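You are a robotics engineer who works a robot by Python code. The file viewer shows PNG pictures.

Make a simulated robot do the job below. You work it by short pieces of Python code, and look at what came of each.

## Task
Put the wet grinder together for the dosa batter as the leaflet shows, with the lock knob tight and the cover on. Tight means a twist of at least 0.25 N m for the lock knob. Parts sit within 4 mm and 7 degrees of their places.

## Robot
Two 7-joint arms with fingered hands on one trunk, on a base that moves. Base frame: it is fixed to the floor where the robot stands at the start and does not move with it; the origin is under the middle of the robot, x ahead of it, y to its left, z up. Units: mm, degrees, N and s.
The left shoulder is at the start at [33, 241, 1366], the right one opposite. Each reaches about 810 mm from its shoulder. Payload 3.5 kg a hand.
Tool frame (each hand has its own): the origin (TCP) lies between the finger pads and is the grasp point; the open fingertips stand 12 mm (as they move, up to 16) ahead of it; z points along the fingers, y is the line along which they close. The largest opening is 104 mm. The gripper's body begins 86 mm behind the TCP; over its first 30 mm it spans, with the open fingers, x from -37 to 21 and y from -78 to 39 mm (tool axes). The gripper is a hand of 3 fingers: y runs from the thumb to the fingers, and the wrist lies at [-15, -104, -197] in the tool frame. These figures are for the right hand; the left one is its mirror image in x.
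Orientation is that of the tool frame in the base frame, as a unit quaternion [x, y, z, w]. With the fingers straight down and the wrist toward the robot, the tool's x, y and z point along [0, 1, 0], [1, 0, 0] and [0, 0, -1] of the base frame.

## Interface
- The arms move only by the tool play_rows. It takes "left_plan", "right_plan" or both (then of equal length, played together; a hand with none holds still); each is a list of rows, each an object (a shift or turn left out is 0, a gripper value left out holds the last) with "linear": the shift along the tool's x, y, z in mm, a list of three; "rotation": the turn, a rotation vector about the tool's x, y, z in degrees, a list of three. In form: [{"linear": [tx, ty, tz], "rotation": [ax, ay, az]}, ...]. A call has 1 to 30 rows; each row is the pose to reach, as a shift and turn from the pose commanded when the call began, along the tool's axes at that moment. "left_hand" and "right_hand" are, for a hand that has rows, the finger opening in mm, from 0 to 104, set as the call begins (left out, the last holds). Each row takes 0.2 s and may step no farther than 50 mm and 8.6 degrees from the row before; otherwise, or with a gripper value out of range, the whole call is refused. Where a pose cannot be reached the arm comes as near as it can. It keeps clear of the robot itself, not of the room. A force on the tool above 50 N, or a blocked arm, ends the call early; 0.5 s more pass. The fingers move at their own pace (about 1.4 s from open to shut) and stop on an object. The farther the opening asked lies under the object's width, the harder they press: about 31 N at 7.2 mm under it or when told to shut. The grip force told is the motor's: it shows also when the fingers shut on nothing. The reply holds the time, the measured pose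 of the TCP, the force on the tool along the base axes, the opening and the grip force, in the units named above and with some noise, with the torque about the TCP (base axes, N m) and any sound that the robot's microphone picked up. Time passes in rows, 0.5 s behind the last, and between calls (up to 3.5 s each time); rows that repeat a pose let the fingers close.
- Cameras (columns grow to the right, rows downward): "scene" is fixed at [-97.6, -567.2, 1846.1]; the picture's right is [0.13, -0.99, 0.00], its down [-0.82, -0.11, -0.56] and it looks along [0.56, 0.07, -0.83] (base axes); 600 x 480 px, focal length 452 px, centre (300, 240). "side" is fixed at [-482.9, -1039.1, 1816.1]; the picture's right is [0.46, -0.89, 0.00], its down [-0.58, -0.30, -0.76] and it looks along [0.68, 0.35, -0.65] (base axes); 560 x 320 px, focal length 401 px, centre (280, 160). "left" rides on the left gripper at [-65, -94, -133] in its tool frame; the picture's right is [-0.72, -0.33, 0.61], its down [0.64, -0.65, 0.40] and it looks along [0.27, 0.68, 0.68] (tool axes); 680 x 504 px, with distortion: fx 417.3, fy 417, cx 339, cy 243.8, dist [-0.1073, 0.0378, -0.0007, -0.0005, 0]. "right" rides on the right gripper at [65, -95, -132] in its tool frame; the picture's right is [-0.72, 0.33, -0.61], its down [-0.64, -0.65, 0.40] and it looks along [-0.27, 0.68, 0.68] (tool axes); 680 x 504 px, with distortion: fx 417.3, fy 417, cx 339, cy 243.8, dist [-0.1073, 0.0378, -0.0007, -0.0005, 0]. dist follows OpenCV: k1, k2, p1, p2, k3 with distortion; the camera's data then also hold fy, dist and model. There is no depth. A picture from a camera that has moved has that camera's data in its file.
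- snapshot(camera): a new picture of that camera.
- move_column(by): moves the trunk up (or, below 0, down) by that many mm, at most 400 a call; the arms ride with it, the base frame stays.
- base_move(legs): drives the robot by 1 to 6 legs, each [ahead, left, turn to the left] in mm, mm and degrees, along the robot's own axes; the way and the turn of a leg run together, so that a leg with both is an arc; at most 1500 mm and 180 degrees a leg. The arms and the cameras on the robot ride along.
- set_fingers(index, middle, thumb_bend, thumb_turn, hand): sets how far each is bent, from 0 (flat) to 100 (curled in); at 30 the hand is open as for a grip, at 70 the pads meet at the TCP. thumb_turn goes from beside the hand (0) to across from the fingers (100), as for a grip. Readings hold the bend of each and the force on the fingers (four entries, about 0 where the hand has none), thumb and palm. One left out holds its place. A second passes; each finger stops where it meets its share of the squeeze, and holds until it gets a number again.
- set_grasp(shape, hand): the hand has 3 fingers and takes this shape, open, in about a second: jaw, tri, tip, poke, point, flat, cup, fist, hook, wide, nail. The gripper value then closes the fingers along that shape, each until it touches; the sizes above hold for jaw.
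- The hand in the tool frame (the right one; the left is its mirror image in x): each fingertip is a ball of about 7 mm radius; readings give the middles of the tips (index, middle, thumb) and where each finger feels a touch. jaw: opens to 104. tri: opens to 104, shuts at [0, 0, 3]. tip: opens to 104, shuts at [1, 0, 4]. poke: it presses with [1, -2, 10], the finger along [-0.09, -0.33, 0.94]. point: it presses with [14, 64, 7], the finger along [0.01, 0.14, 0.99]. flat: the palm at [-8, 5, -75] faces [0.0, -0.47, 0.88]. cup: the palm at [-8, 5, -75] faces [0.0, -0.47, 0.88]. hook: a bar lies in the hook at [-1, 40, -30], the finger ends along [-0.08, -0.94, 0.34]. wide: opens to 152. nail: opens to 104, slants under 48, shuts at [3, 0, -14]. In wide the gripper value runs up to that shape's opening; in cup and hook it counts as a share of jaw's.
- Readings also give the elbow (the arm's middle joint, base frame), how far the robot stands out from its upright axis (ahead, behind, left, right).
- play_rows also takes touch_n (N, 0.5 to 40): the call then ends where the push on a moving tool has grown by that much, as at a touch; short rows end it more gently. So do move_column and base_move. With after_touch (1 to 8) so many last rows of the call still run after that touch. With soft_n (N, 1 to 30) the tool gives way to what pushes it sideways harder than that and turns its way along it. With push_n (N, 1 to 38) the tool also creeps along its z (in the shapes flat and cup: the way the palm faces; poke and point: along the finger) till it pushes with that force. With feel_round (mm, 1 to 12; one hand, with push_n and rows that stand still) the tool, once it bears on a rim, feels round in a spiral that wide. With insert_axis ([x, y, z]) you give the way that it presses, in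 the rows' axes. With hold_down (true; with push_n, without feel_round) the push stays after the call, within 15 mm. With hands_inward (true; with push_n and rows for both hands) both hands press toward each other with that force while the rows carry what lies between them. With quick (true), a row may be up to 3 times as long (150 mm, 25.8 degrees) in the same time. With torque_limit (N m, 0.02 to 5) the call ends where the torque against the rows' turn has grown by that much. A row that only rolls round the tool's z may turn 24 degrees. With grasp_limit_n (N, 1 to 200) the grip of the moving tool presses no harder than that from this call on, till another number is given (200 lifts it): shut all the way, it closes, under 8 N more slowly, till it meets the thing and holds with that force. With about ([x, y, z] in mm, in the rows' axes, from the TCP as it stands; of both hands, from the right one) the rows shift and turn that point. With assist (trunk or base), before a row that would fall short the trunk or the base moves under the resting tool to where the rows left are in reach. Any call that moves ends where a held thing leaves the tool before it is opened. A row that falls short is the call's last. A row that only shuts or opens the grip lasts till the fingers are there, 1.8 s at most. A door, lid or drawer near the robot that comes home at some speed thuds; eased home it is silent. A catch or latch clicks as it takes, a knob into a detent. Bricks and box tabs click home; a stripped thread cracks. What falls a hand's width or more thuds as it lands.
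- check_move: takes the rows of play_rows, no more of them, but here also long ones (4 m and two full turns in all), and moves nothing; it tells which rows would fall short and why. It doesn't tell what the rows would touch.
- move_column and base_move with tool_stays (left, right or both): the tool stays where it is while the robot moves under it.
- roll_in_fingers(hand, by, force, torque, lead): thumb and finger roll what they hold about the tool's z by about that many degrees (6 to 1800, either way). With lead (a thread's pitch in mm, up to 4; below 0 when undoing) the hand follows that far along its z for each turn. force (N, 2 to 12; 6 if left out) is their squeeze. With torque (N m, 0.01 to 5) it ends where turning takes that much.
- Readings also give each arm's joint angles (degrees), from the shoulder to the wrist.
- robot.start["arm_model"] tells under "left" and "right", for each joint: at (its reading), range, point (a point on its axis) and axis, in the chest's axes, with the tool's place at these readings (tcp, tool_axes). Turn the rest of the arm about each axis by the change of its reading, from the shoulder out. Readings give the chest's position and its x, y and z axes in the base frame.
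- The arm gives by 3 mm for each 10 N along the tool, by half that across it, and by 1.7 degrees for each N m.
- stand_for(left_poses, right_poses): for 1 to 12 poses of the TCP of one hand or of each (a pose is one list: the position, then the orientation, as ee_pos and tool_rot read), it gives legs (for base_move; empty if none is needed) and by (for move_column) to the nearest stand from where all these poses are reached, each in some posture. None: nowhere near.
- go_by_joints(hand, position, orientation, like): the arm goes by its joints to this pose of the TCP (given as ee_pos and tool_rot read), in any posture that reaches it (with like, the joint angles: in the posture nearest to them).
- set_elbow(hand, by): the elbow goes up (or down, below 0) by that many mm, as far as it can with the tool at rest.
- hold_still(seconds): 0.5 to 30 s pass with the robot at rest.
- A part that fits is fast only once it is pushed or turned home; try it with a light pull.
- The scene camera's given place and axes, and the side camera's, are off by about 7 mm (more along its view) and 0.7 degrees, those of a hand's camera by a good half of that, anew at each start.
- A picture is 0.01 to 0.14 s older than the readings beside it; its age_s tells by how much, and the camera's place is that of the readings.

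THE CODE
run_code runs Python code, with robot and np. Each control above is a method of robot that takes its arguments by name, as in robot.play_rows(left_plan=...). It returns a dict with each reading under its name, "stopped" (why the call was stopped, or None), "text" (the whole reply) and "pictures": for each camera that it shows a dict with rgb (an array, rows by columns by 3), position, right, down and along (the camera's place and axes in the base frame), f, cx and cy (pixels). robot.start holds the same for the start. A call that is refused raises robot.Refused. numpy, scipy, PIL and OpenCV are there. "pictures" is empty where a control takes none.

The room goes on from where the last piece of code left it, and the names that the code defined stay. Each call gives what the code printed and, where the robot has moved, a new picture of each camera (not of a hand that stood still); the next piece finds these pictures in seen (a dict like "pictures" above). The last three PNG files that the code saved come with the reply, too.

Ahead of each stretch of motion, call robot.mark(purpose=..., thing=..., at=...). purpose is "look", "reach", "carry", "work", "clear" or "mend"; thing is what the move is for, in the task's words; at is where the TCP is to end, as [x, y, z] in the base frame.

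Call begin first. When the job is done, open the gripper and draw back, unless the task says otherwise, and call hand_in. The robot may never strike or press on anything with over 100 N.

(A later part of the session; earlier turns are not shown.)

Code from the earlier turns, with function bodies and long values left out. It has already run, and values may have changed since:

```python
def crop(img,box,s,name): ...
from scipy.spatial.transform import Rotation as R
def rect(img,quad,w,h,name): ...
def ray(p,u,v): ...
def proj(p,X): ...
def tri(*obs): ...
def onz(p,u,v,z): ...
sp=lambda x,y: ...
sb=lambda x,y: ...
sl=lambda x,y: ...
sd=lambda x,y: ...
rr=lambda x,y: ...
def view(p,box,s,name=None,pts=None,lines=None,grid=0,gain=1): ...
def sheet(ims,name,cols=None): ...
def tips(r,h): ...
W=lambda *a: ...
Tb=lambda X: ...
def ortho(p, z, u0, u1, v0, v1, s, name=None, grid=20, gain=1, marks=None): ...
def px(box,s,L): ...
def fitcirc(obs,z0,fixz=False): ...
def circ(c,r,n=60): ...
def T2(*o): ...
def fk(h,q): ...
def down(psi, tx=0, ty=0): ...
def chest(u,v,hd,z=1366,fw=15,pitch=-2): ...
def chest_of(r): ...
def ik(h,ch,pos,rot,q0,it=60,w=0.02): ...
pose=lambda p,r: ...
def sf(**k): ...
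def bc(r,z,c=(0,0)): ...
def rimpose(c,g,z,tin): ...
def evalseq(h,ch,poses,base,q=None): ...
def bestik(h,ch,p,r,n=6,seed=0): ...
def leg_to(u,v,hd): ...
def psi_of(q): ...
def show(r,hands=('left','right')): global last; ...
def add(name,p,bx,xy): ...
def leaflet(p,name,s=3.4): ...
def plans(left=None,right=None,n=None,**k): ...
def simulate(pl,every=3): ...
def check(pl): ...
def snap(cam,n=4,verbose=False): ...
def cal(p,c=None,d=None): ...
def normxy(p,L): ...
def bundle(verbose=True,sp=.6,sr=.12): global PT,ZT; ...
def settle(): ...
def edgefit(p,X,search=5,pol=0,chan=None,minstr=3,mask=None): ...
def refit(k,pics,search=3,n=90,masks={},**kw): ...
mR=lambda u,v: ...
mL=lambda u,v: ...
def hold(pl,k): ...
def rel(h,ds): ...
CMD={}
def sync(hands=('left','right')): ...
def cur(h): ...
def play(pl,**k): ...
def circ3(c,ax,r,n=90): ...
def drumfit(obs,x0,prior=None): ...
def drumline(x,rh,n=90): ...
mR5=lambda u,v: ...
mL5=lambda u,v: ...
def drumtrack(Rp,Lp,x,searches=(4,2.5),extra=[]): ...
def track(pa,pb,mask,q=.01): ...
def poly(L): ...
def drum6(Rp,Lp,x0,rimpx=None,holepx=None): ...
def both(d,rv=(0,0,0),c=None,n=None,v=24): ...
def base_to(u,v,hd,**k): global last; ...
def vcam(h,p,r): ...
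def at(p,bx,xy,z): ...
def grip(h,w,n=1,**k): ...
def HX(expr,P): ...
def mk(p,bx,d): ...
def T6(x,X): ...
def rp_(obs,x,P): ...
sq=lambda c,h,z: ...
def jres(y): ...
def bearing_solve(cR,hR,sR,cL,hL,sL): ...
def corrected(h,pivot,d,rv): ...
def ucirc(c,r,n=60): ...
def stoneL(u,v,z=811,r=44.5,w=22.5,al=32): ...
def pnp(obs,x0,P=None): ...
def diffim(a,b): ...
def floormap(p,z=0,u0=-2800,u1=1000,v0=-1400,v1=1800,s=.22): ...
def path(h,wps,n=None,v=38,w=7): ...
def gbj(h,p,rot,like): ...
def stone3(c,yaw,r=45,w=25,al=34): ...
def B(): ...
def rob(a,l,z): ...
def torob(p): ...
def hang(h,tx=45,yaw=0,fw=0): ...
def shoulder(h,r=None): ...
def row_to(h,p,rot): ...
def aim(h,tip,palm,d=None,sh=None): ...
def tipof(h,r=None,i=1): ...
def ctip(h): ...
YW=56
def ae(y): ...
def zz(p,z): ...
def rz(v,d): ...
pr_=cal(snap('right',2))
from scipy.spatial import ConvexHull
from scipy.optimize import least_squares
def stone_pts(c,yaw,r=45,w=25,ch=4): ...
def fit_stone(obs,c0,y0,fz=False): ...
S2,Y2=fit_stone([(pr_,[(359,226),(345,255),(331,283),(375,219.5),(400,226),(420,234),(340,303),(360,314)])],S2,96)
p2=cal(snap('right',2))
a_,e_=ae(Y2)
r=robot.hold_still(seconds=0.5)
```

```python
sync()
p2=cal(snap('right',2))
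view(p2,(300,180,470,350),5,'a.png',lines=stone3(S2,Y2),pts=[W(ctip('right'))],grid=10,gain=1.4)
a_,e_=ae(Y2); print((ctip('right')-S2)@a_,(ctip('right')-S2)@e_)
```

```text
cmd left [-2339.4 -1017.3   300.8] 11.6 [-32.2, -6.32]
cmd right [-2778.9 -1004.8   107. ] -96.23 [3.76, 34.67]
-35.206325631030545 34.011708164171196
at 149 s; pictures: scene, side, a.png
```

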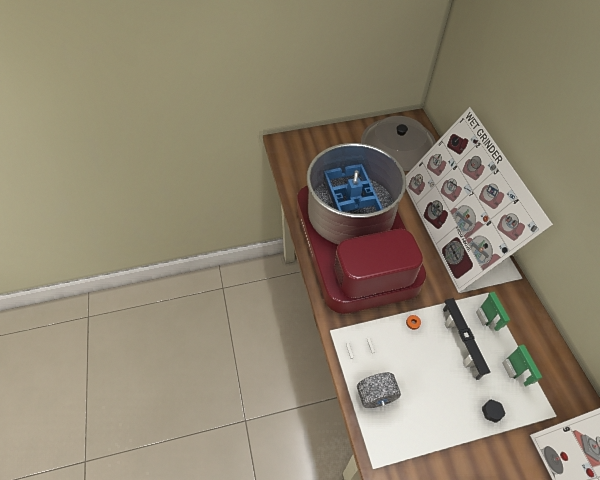

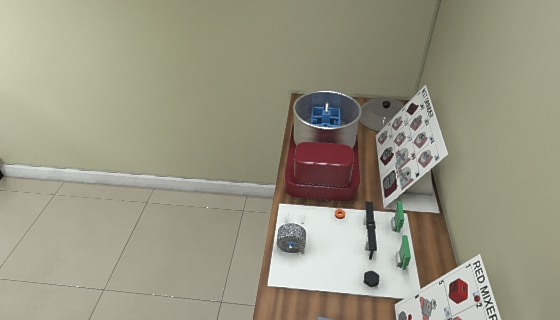

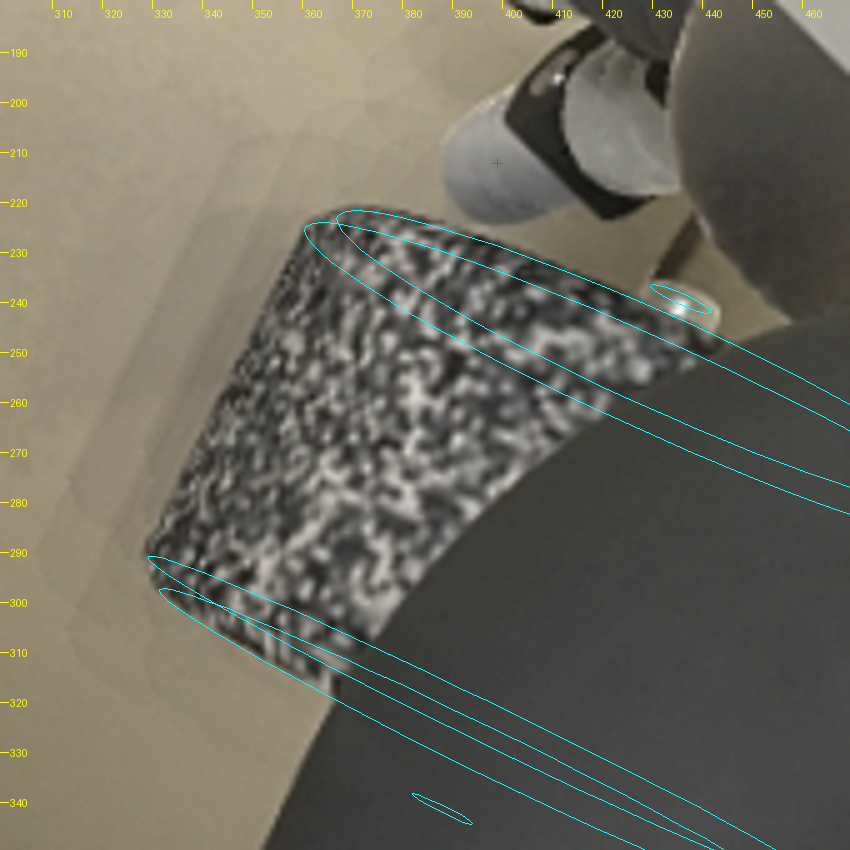

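```python
Pv=S2+9*a_-4*e_; f0=S2-32*a_+29*e_
wps=[aim('right',zz(Pv+rz(f0-Pv,t),54),84+t*.7) for t in (0,9,18,27,36)]
pl=plans(right=wps,v=5,w=4); check(pl)
r=play(hold(pl,3),touch_n=9); print(tipof('right'),ctip('right'))
pr_=cal(snap('right',1)); S3=Pv+rz(S2-Pv,36); view(pr_,(300,180,470,350),5,'a.png',lines=stone3(S3,Y2+36),pts=[W(tipof('right'))],grid=10,gain=1.4); print(S3)
```

```text
every row is in reach
right fingertips at the last pose, as now bent (base frame): [[-2182.0, -1995.0, 63.0], [-2208.0, -2000.0, 55.0], [-2272.0, -1897.0, 145.0]]
t 152.5 stopped: None | base [-2598.1  -734.2] -78.3 chest [-2566.4  -900.2   904.6] pitch 28.2
  right [-2800.2  -972.9   107.2] psi -72.6 lean [-13.6  34.3] F [ 0.2  0.6 -0.7] M [0.009, -0.004, -0.01] w 141.2 g 0.0
     q [ 22.  10. -38.  31.   9. -24.  23.] elbow [-2834.  -964.   598.] ff [0.0, 0.0, 0.1, 0.0, 0.1, 0.0]
  >> right joints allow a turn about the tool's z of: [10.0, 0.0]
[-2788.1 -1044.9    54.6] [-2789.1 -1044.9    54. ]
[-2832.2 -1042.3    45. ]
at 153 s; pictures: scene, right, side, a.png
```

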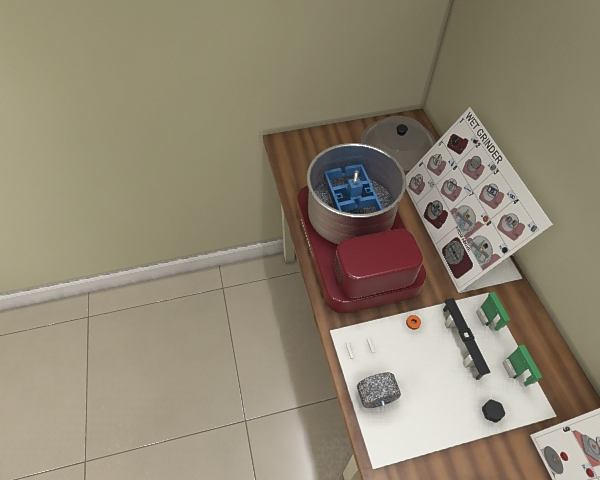

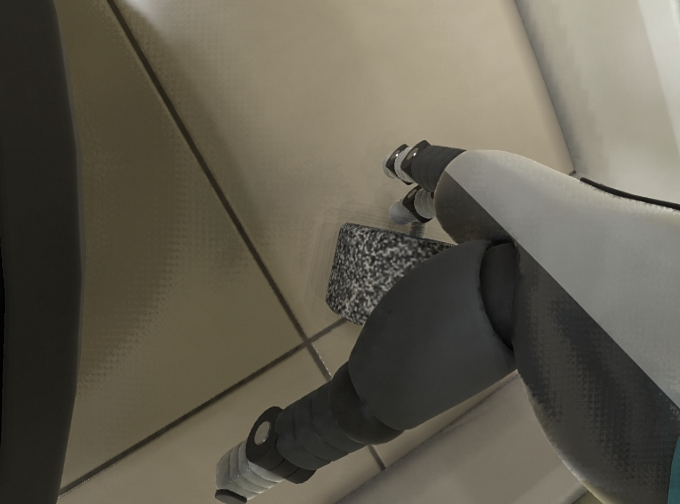

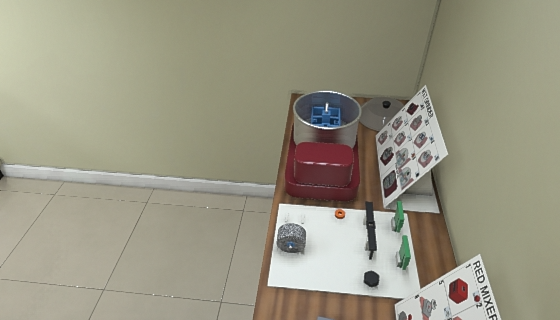

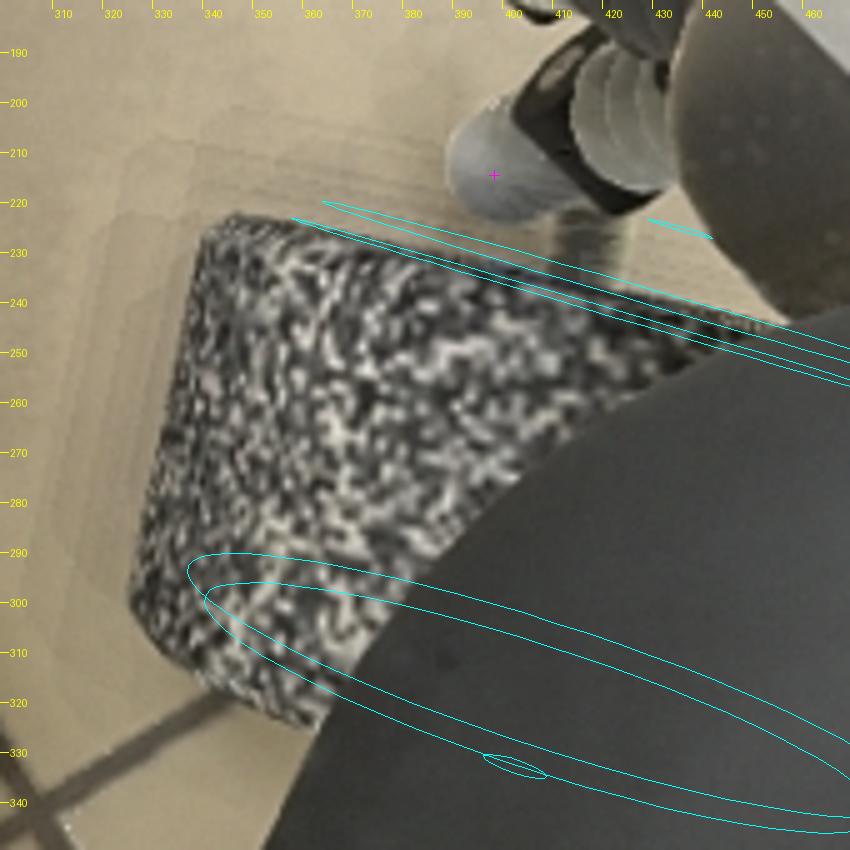

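```python
S3,Y3=fit_stone([(pr_,[(339,230),(333,262),(326,295),(350,222),(400,232),(440,241),(335,312),(360,325)])],S3,134)
p2=cal(snap('right',1)); p3=cal(snap('right',1))
view(p3,(300,180,470,350),5,'a.png',lines=stone3(S3,Y3),pts=[W(ctip('right'))],grid=10,gain=1.4)
a_,e_=ae(Y3); print((ctip('right')-S3)@a_,(ctip('right')-S3)@e_, torob(S3))
```

```text
[-2826.9, -1035.8, 139.2] [0.4, -0.3, -0.2, 0.5, 0.1, -0.2, 0.1, 0.3]
-34.51457713073609 17.845957193867072 [ 248.9 -285.1   45. ]
at 153 s; pictures: a.png
```

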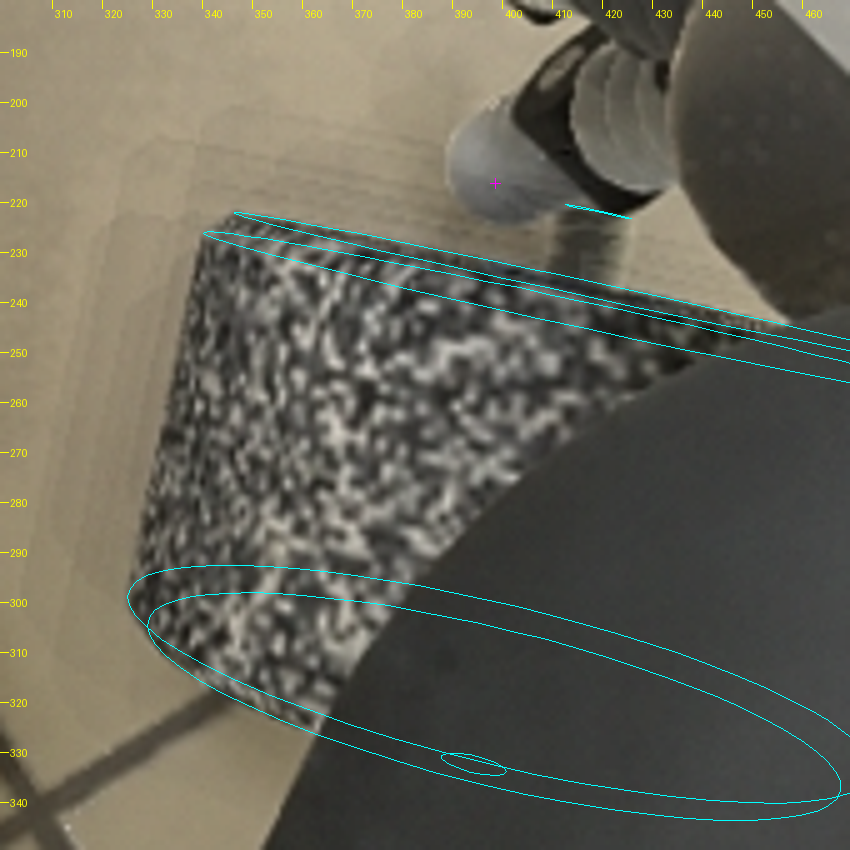

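```python
wps=[aim('right',zz(S3+a*a_+e*e_,z),pm) for a,e,z,pm in ((-48,10,60,104),(-50,-25,66,86),(-42,-60,66,68),(-15,-66,58,54),(0,-58,53,49))]
pl=plans(right=wps,v=20,w=7); check(pl)
r=play(hold(pl,1)); print(tipof('right'),ctip('right'))
pr_=cal(snap('right',1)); view(pr_,(250,150,500,400),4,'a.png',lines=stone3(S3,Y3),pts=[W(tipof('right'))],grid=10,gain=1.4)
```

```text
every row is in reach
right fingertips at the last pose, as now bent (base frame): [[-2251.0, -2079.0, 64.0], [-2267.0, -2060.0, 54.0], [-2212.0, -1947.0, 137.0]]
t 155.1 stopped: None | base [-2598.1  -734.2] -78.3 chest [-2566.4  -900.2   904.6] pitch 28.2
  right [-2808.6 -1031.6   103.9] psi -130.6 lean [22.8 25.3] F [-0.2  0.6  0.1] M [0.015, -0.017, -0.01] w 141.1 g 0.0
     q [ 25.   9. -14.  22.  26. -17.  43.] elbow [-2834.  -983.   596.] ff [0.1, 0.0, 0.0, 0.0, 0.1, 0.0]
  >> right joints allow a turn about the tool's z of: [20.0, 0.0]
[-2865.2 -1081.9    55.4] [-2864.8 -1079.7    53. ]
at 155 s; pictures: scene, right, side, a.png
```

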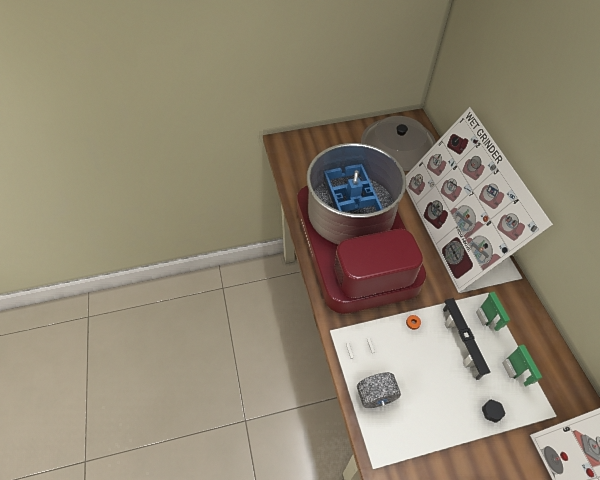

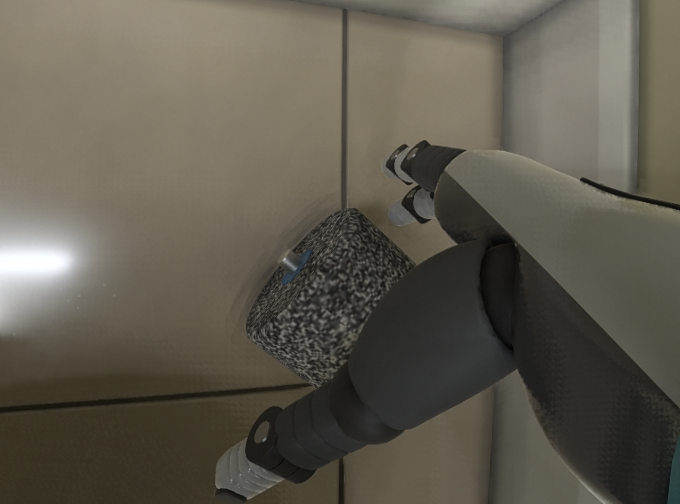

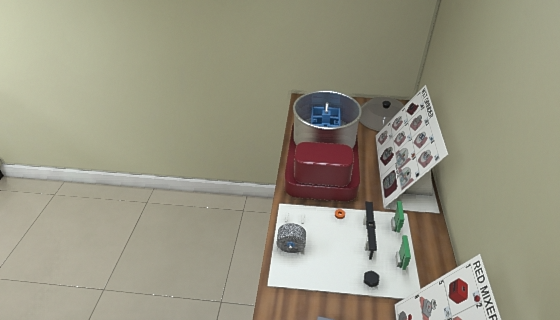

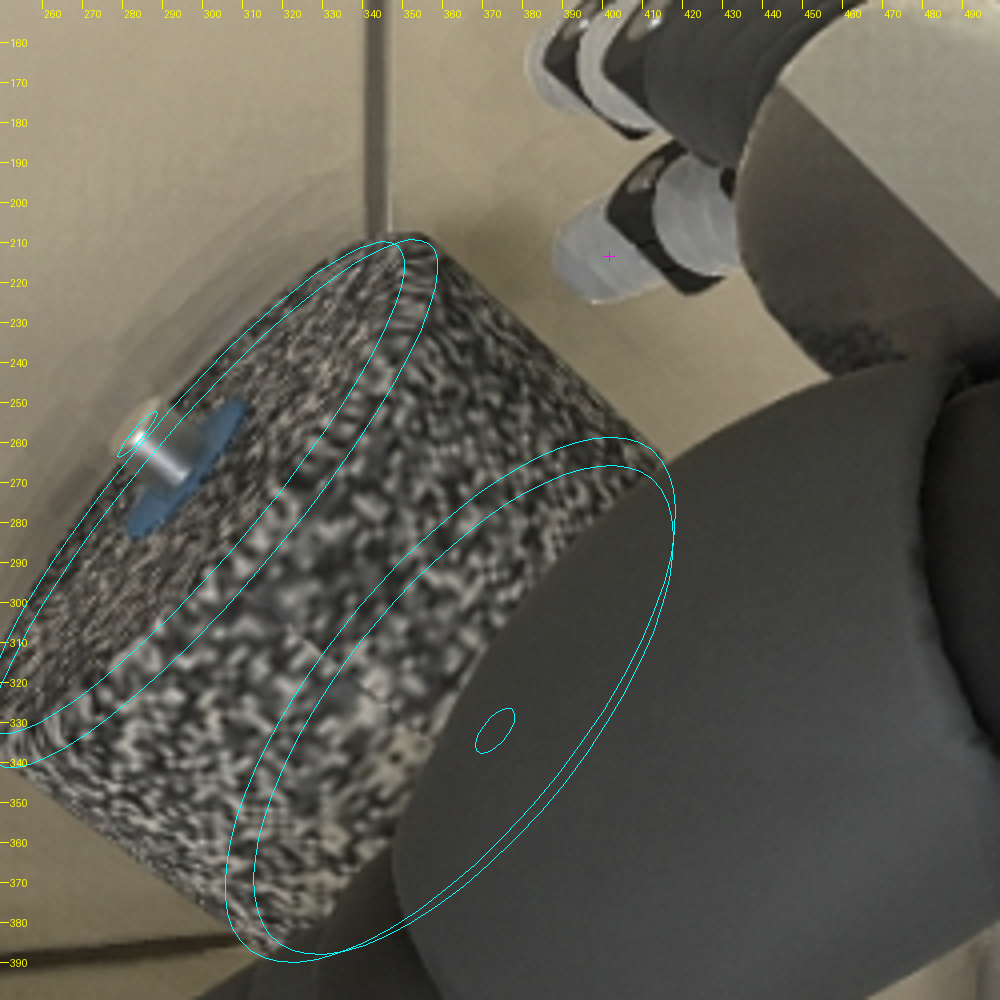

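```python
u,v,hd=B(); tgt=np.array([u,v,0])+165*e_
r=base_to(tgt[0],tgt[1],hd,touch_n=12); print(tipof('right'))
pr_=cal(snap('right',1)); S4=S3+e_*158; view(pr_,(0,100,500,504),2,'a.png',lines=stone3(S4,Y3),pts=[W(tipof('right'))],grid=20,gain=1.4)
```

```text
t 162.5 stopped: None | base [-2491.4  -610.1] -78.2 chest [-2457.4  -777.8   907. ] pitch 28.2
  left [-2230.6  -893.    301.1] psi 11.5 lean [-32.1  -6.4] F [ 0.  -0.5 -0.2] M [0.005, 0.041, 0.02] w 99.1 g 0.1
     q [ -1.  14. -14. 106.   3. -75. 108.] elbow [-2181.  -616.   626.] ff [0.1, 0.0, 0.0, 0.0, 0.0, 0.1]
  right [-2699.4  -909.    101.6] psi -130.5 lean [22.7 25.3] F [ 0.5 -0.6  0.4] M [-0.033, -0.03, 0.0] w 141.1 g 0.1
     q [ 25.   8. -15.  21.  26. -16.  43.] elbow [-2722.  -862.   596.] ff [0.0, 0.0, 0.0, 0.0, 0.0, 0.1]
[-2756.4  -958.5    53.3]
at 163 s; pictures: scene, right, left, side, a.png
```

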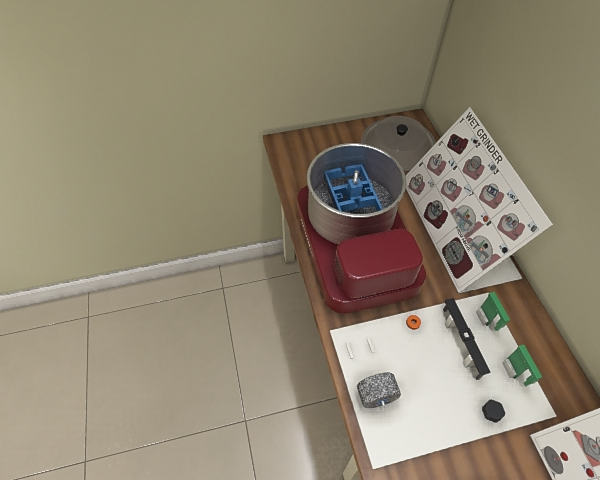

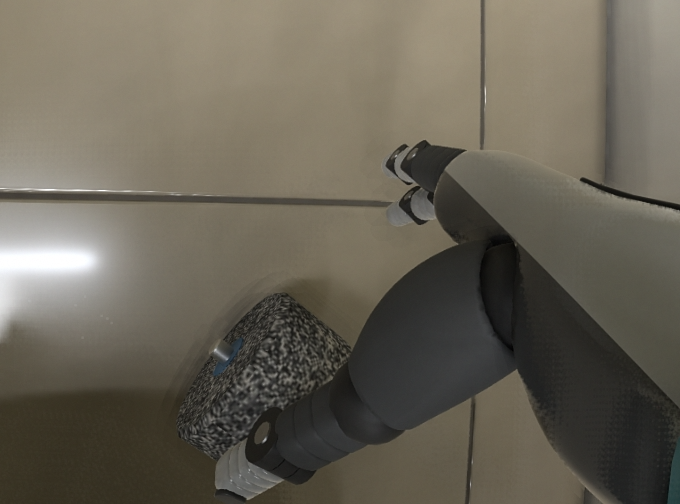

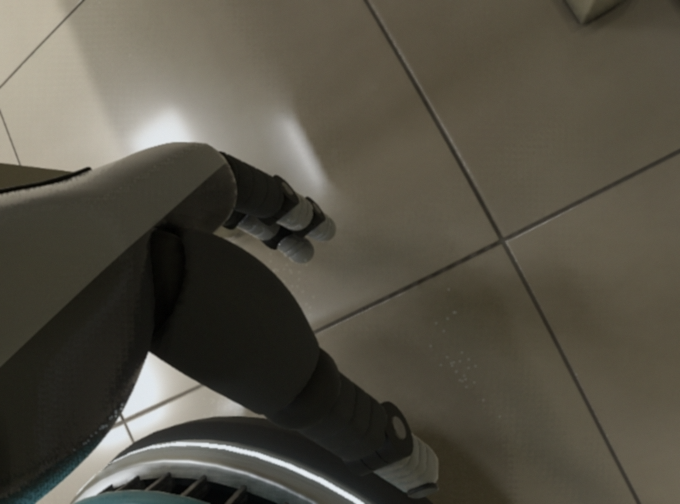

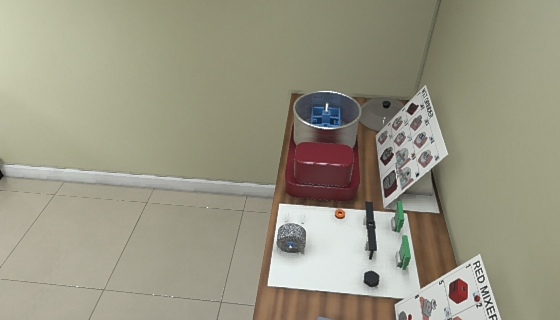

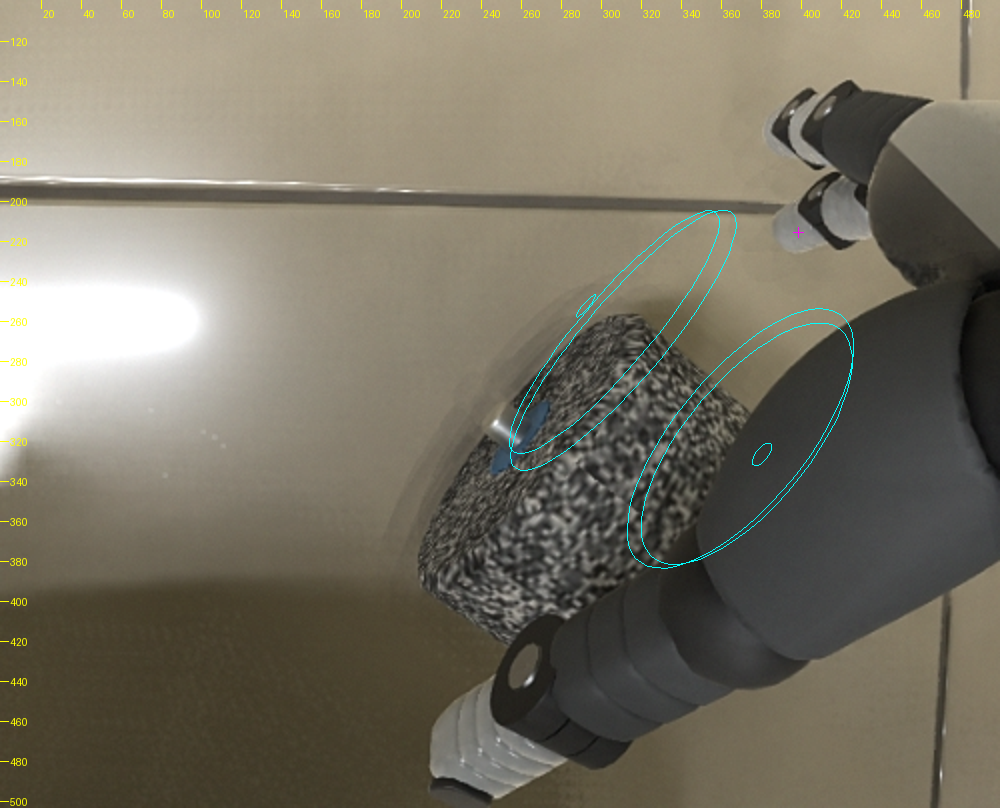

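```python
p2=cal(snap('right',1)); p3=cal(snap('right',1)); p4=cal(snap('right',1))
print(np.abs(p2['rgb'].astype(float)-p4['rgb'])[300:480,120:350].mean(),np.abs(p3['rgb'].astype(float)-p4['rgb'])[300:480,120:350].mean())
view(p4,(100,260,380,504),3.5,'a.png',grid=10,gain=1.4)
```

```text
6.806908212560386 1.5961433172302737
at 165 s; pictures: a.png
```

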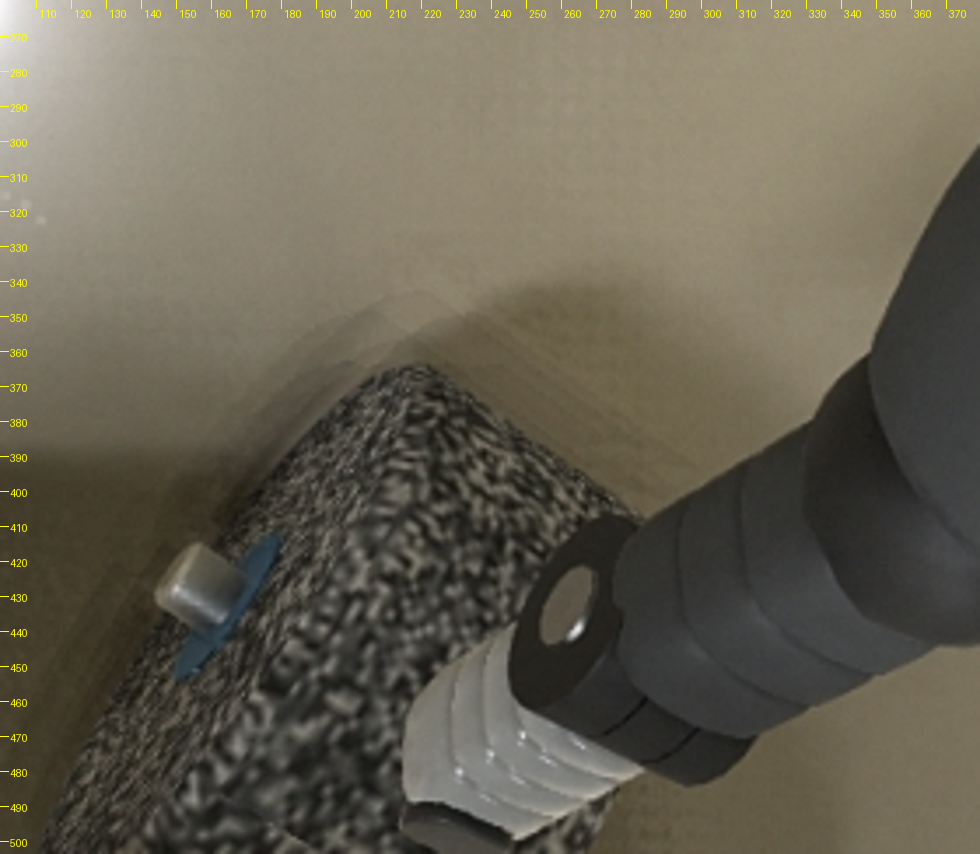

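```python
S4,Y4=fit_stone([(p4,[(205,368),(180,391),(140,447),(113,495),(230,370),(255,390),(275,403),(272,490)])],S3+e_*270,Y3)
view(p4,(100,260,380,504),3.5,'a.png',lines=stone3(S4,Y4),grid=10,gain=1.4); print(torob(S4),np.linalg.norm(torob(S4)[:2]))
sync()
```

```text
[-2647.6, -828.2, 139.5] [0.6, 0.2, -1.1, 0.5, 1.0, -1.0, -0.2, 0.1]
[ 181.6 -197.5   45. ] 268.28297861435004
cmd left [-2230.9  -893.6   300.8] 11.66 [-32.17, -6.42]
cmd right [-2699.6  -907.3   102.7] -130.37 [22.63, 25.37]
at 165 s; pictures: scene, side, a.png
```

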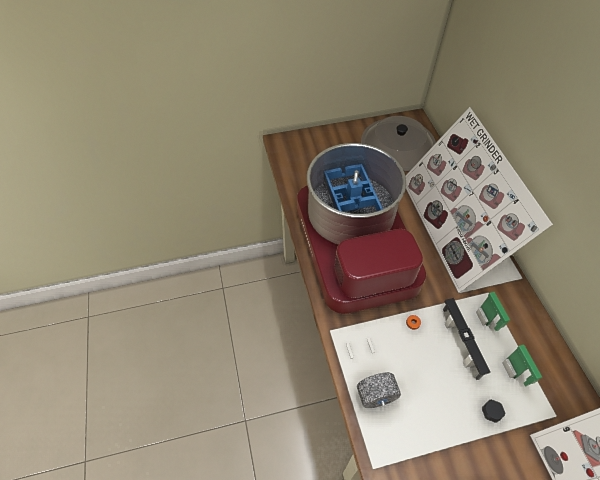

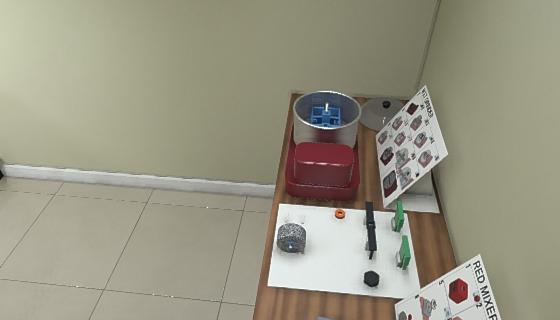

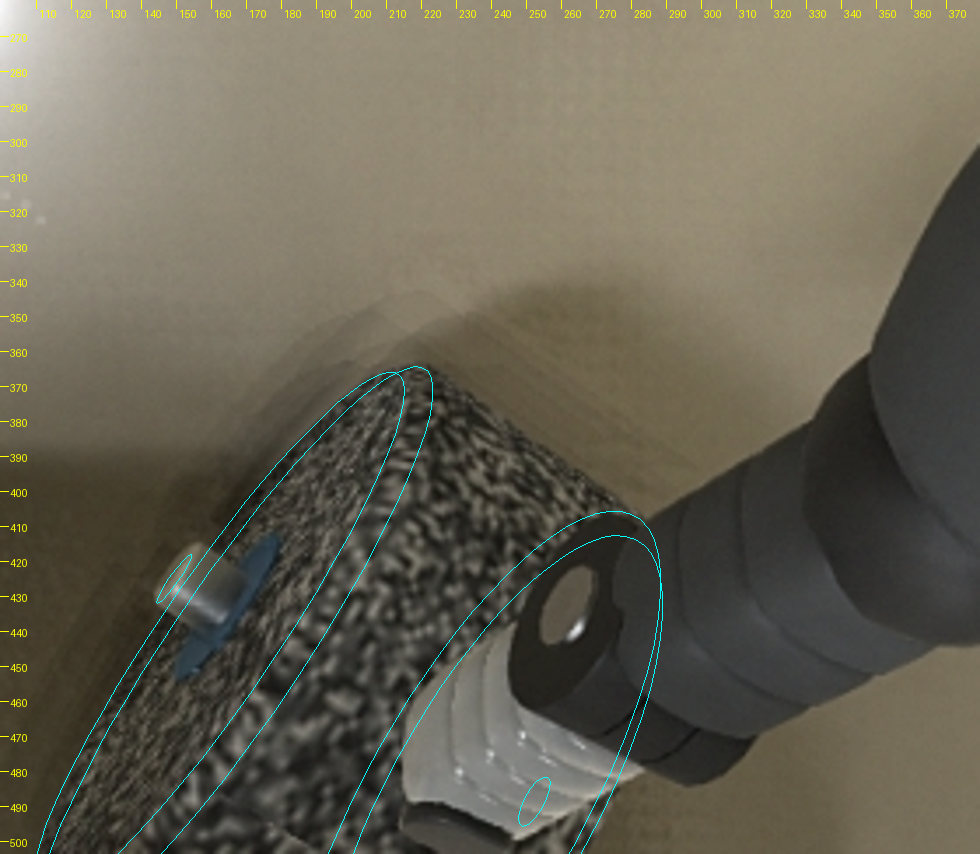

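```python
r=robot.set_grasp(shape='flat',hand='right'); r=robot.set_grasp(shape='flat',hand='left'); show(r)
print(r['left_fingertips'],r['right_fingertips'],r['left_bend'],r['right_bend'])
MT={'right':np.array([-11.6,103.2,-16.3]),'left':np.array([11.6,103.2,-16.3])}
def pinch_pose(h,D,lat,z,pitch=6,yaw=0,tilt=0):
    s=1 if h=='left' else -1; hd=B()[2]; tip=rob(D,s*lat,z); d=tip-rob(189,s*240.5,895.4); d/=np.linalg.norm(d)
    lft=rob(0,1,0)-rob(0,0,0); fw=rob(1,0,0)-rob(0,0,0)
    d=R.from_rotvec(lft*pitch,degrees=True).apply(d); d=R.from_rotvec(-s*fw*tilt,degrees=True).apply(d)
    return aim(h,tip,hd-s*90+s*yaw,d=d)
for D,z,pt in [(270,75,6),(280,75,6),(290,75,6),(280,72,6),(280,70,6),(280,68,6),(280,70,0)]:
    t=robot.check_move(**{h+'_plan':[row_to(h,*pinch_pose(h,D+30,70,150,pt)),row_to(h,*pinch_pose(h,D,32,z,pt))] for h in('left','right')})['text']
    print(D,z,pt,[l for l in t.split('\n') if 'fingertips' not in l])
```

```text
t 167.2 stopped: None | base [-2491.5  -610. ] -78.2 chest [-2457.4  -777.7   907. ] pitch 28.2
  left [-2230.6  -893.1   301.2] psi 11.5 lean [-32.1  -6.4] F [ 0.  -0.2 -0.6] M [-0.019, 0.007, 0.03] w 96.1 g 0.0
     q [ -1.  14. -14. 106.   3. -75. 108.] elbow [-2181.  -616.   626.] ff [0.0, 0.1, 0.0, 0.1, 0.0, 0.0]
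  right [-2699.6  -908.9   101.7] psi -130.5 lean [22.7 25.3] F [-0.3 -0.1 -0.6] M [-0.002, 0.022, 0.04] w 96.2 g 0.2
     q [ 25.   8. -15.  21.  26. -16.  43.] elbow [-2722.  -862.   596.] ff [0.0, 0.0, 0.1, 0.0, 0.0, 0.0]
[[-11.2, 92.8, -21.0], [11.2, 101.3, -13.7], [-48.7, 51.2, -44.3]] [[10.4, 96.2, -24.6], [-11.1, 106.3, -18.3], [40.8, 56.2, -46.6]] [3.0, 4.0, 34.0, 11.0] [0.0, 0.0, 32.0, 0.0]
270 75 6 ['every row is in reach']
280 75 6 ['every row is in reach']
290 75 6 ['every row is in reach']
280 72 6 ['every row is in reach']
280 70 6 ['right hand would fall short: row 2 (row 2: the arm is stretched; short by 4.0 mm and 0.0 degrees; no clear posture reaches the last pose from here; with assist the robot looks for a place from which the rows are in reach)']
280 68 6 ['left hand would fall short: row 2 (row 2: the arm is stretched; short by 4.0 mm and 0.0 degrees; no clear posture reaches the last pose from here; with assist the robot looks for a place from which the rows are in reach)', 'right hand would fall short: row 2 (row 2: the arm is stretched; short by 6.0 mm and 0.0 degrees; no clear posture reaches the last pose from here; with assist the robot looks for a place from which the rows are in reach)']
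280 70 0 ["left hand would fall short: row 2 (row 2: the arm would meet the robot's body; short by 29.0 mm and 1.0 degrees; no clear posture reaches the last pose from here; with assist the robot looks for a place from which the rows are in reach)", "right hand would fall short: row 2 (row 2: the arm would meet the robot's body; short by 28.0 mm and 1.0 degrees; no clear posture reaches the last pose from here; with assist the robot looks for a place from which the rows are in reach)"]
at 167 s; pictures: scene, right, left, side
```

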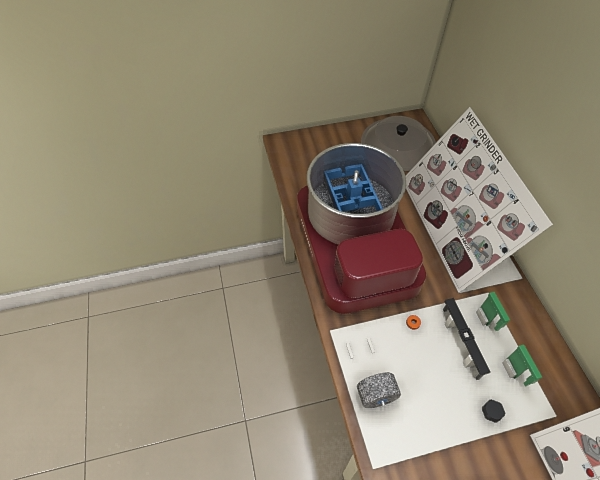

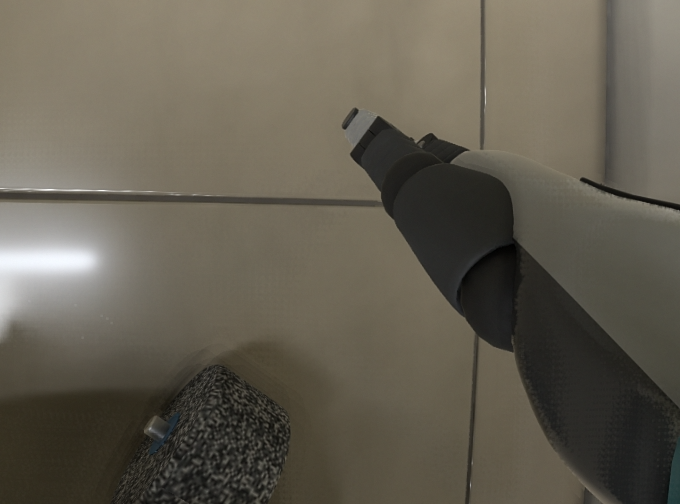

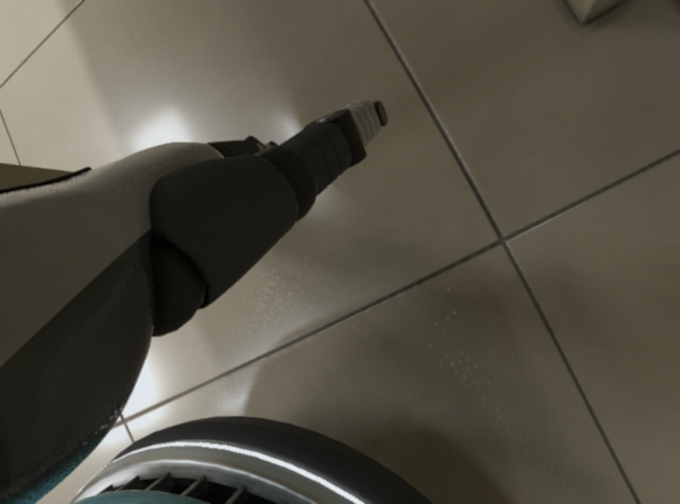

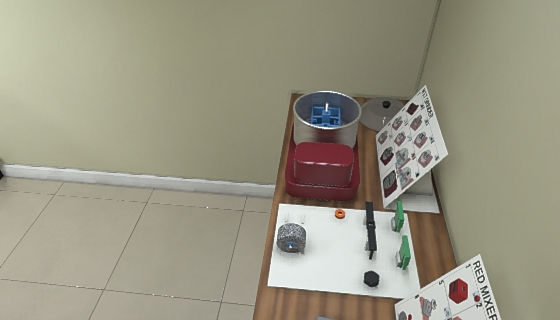

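```python
MT={'right':np.array([-11.1,106.3,-18.3]),'left':np.array([11.1,106.3,-18.3])}
pl=plans(left=[pinch_pose('left',295,62,135,6,5)],right=[aim('right',rob(310,-230,115),B()[2]+112),pinch_pose('right',295,62,135,6,5)],v=40)
simulate(pl); check(pl)
# which way does yaw move the index?
for yw in (0,5,-5):
    p,rot=pinch_pose('right',280,32,72,6,yw); print(yw,torob(p+Tb(rot.apply([10.4,96.2,-24.6]))),torob(p+Tb(rot.apply([40.8,56.2,-46.6]))),torob(p+Tb(rot.apply([65,-95,-132]))))
```

```text
left 10 rows
   2 [-2281.  -899.   281.] 0 32 [ -0.   9. -16.  99.   5. -68. 107.] elb [-2204.  -623.   621.]
   5 [-2355.  -907.   251.] 0 27 [  3.   4. -19.  86.  12. -56. 106.] elb [-2227.  -642.   613.]
   8 [-2423.  -915.   224.] 0 24 [  9.   1. -25.  69.  22. -41. 102.] elb [-2242.  -675.   604.]
   9 [-2429.  -915.   221.] 0 24 [ 10.   1. -26.  67.  24. -40. 102.] elb [-2242.  -680.   603.]
right 10 rows
   2 [-2634.  -913.   153.] 0 32 [  9.   9. -12.  58.  19. -34.  59.] elb [-2746.  -783.   606.]
   5 [-2532.  -915.   199.] 0 26 [  5.   3. -13.  70.  20. -41.  74.] elb [-2719.  -755.   609.]
   8 [-2435.  -915.   221.] 0 19 [  8.  -4. -17.  68.  21. -42.  92.] elb [-2677.  -759.   607.]
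   9 [-2426.  -915.   221.] 0 19 [  9.  -4. -19.  67.  22. -42.  95.] elb [-2677.  -764.   606.]
every row is in reach
left fingertips at the last pose, as now bent (base frame): [[-1867.0, -1716.0, 148.0], [-1883.0, -1700.0, 138.0], [-1842.0, -1745.0, 196.0]]
right fingertips at the last pose, as now bent (base frame): [[-1972.0, -1785.0, 147.0], [-1982.0, -1765.0, 136.0], [-1959.0, -1812.0, 193.0]]
0 [301.6 -33.1  83.7] [332.4 -35.1 129. ] [358.1 -44.8 302.2]
5 [301.7 -35.   83.2] [333.2 -39.7 127.9] [361.7 -51.8 300.4]
-5 [301.4 -31.2  84.1] [331.2 -30.5 130.2] [353.8 -38.  303.9]
at 167 s; pictures: scene, side
```

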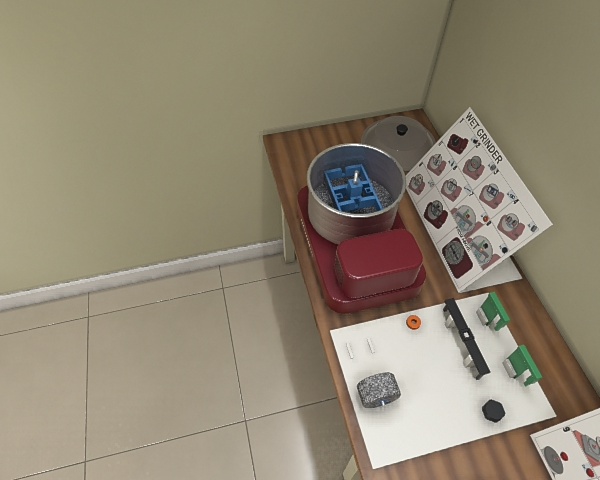

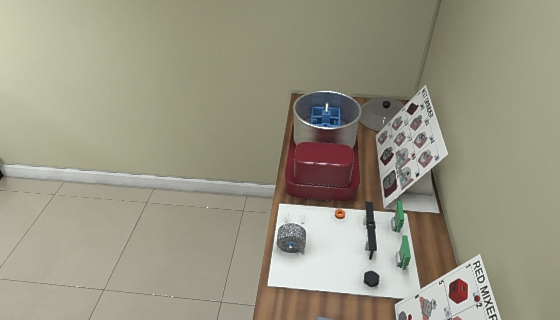

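```python
pl=plans(left=[pinch_pose('left',295,62,135,6,3)],right=[aim('right',rob(315,-230,115),B()[2]+112),pinch_pose('right',295,62,135,6,3)],v=40)
r=play(pl)
a_,e_=ae(Y4); tgt=S4+279*e_
r=base_to(tgt[0],tgt[1],Y4-270); print(r['stands out'],torob(S4))
pr_=cal(snap('right',2)); pl_=cal(snap('left',2))
view(pr_,(100,60,560,460),2.2,'a.png',lines=stone3(S4,Y4),pts=[W(tipof('right')),W(tipof('left'))],grid=20,gain=1.4)
view(pl_,(120,60,580,460),2.2,'b.png',lines=stone3(S4,Y4),pts=[W(tipof('right')),W(tipof('left'))],grid=20,gain=1.4)
```

```text
t 170.3 stopped: None | base [-2491.5  -610. ] -78.2 chest [-2457.   -777.6   905. ] pitch 28.3
  left [-2430.9  -913.5   220.4] psi 13.9 lean [-49.2 -13. ] F [-0.2 -0.5 -0.5] M [-0.009, 0.004, 0.0] w 96.1 g 0.0
     q [ 13.   6. -36.  68.  26. -38. 110.] elbow [-2219.  -689.   596.] ff [0.0, 0.0, 0.0, 0.1, 0.1, 0.0]
  right [-2425.7  -912.2   221.1] psi -169.8 lean [50.3  7.9] F [ 0.5 -0.4 -0.2] M [0.004, 0.009, 0.01] w 96.2 g 0.0
     q [ 10.  -0. -25.  67.  23. -41.  99.] elbow [-2690.  -769.   602.] ff [0.1, 0.1, 0.1, 0.0, 0.1, 0.1]
  >> left joints allow a turn about the tool's z of: [60.0, -20.0]
  >> right joints allow a turn about the tool's z of: [20.0, -60.0]
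t 172.9 stopped: None | base [-2470.2  -617.6] -130.5 chest [-2577.5  -745.6   905.3] pitch 28.3
  left [-2667.7  -851.1   220.6] psi -38.4 lean [-40.3  31. ] F [ 0.5 -0.9 -0.2] M [-0.009, 0.004, -0.03] w 96.1 g 0.0
     q [ 13.   6. -36.  68.  26. -38. 110.] elbow [-2354.  -884.   601.] ff [0.0, 0.0, 0.0, 0.0, 0.0, 0.0]
  right [-2663.4  -852.9   220.5] psi 138.1 lean [ 37.1 -34.8] F [-0.2 -0.5 -0.9] M [-0.015, 0.017, -0.02] w 96.2 g 0.0
     q [ 10.  -0. -25.  67.  23. -41.  99.] elbow [-2718.  -558.   601.] ff [0.0, 0.0, 0.1, 0.0, 0.1, 0.0]
[386.0, 240.0, 328.0, 300.0] [275.4   1.8  45. ]
at 173 s; pictures: scene, right, left, side, a.png, b.png
```

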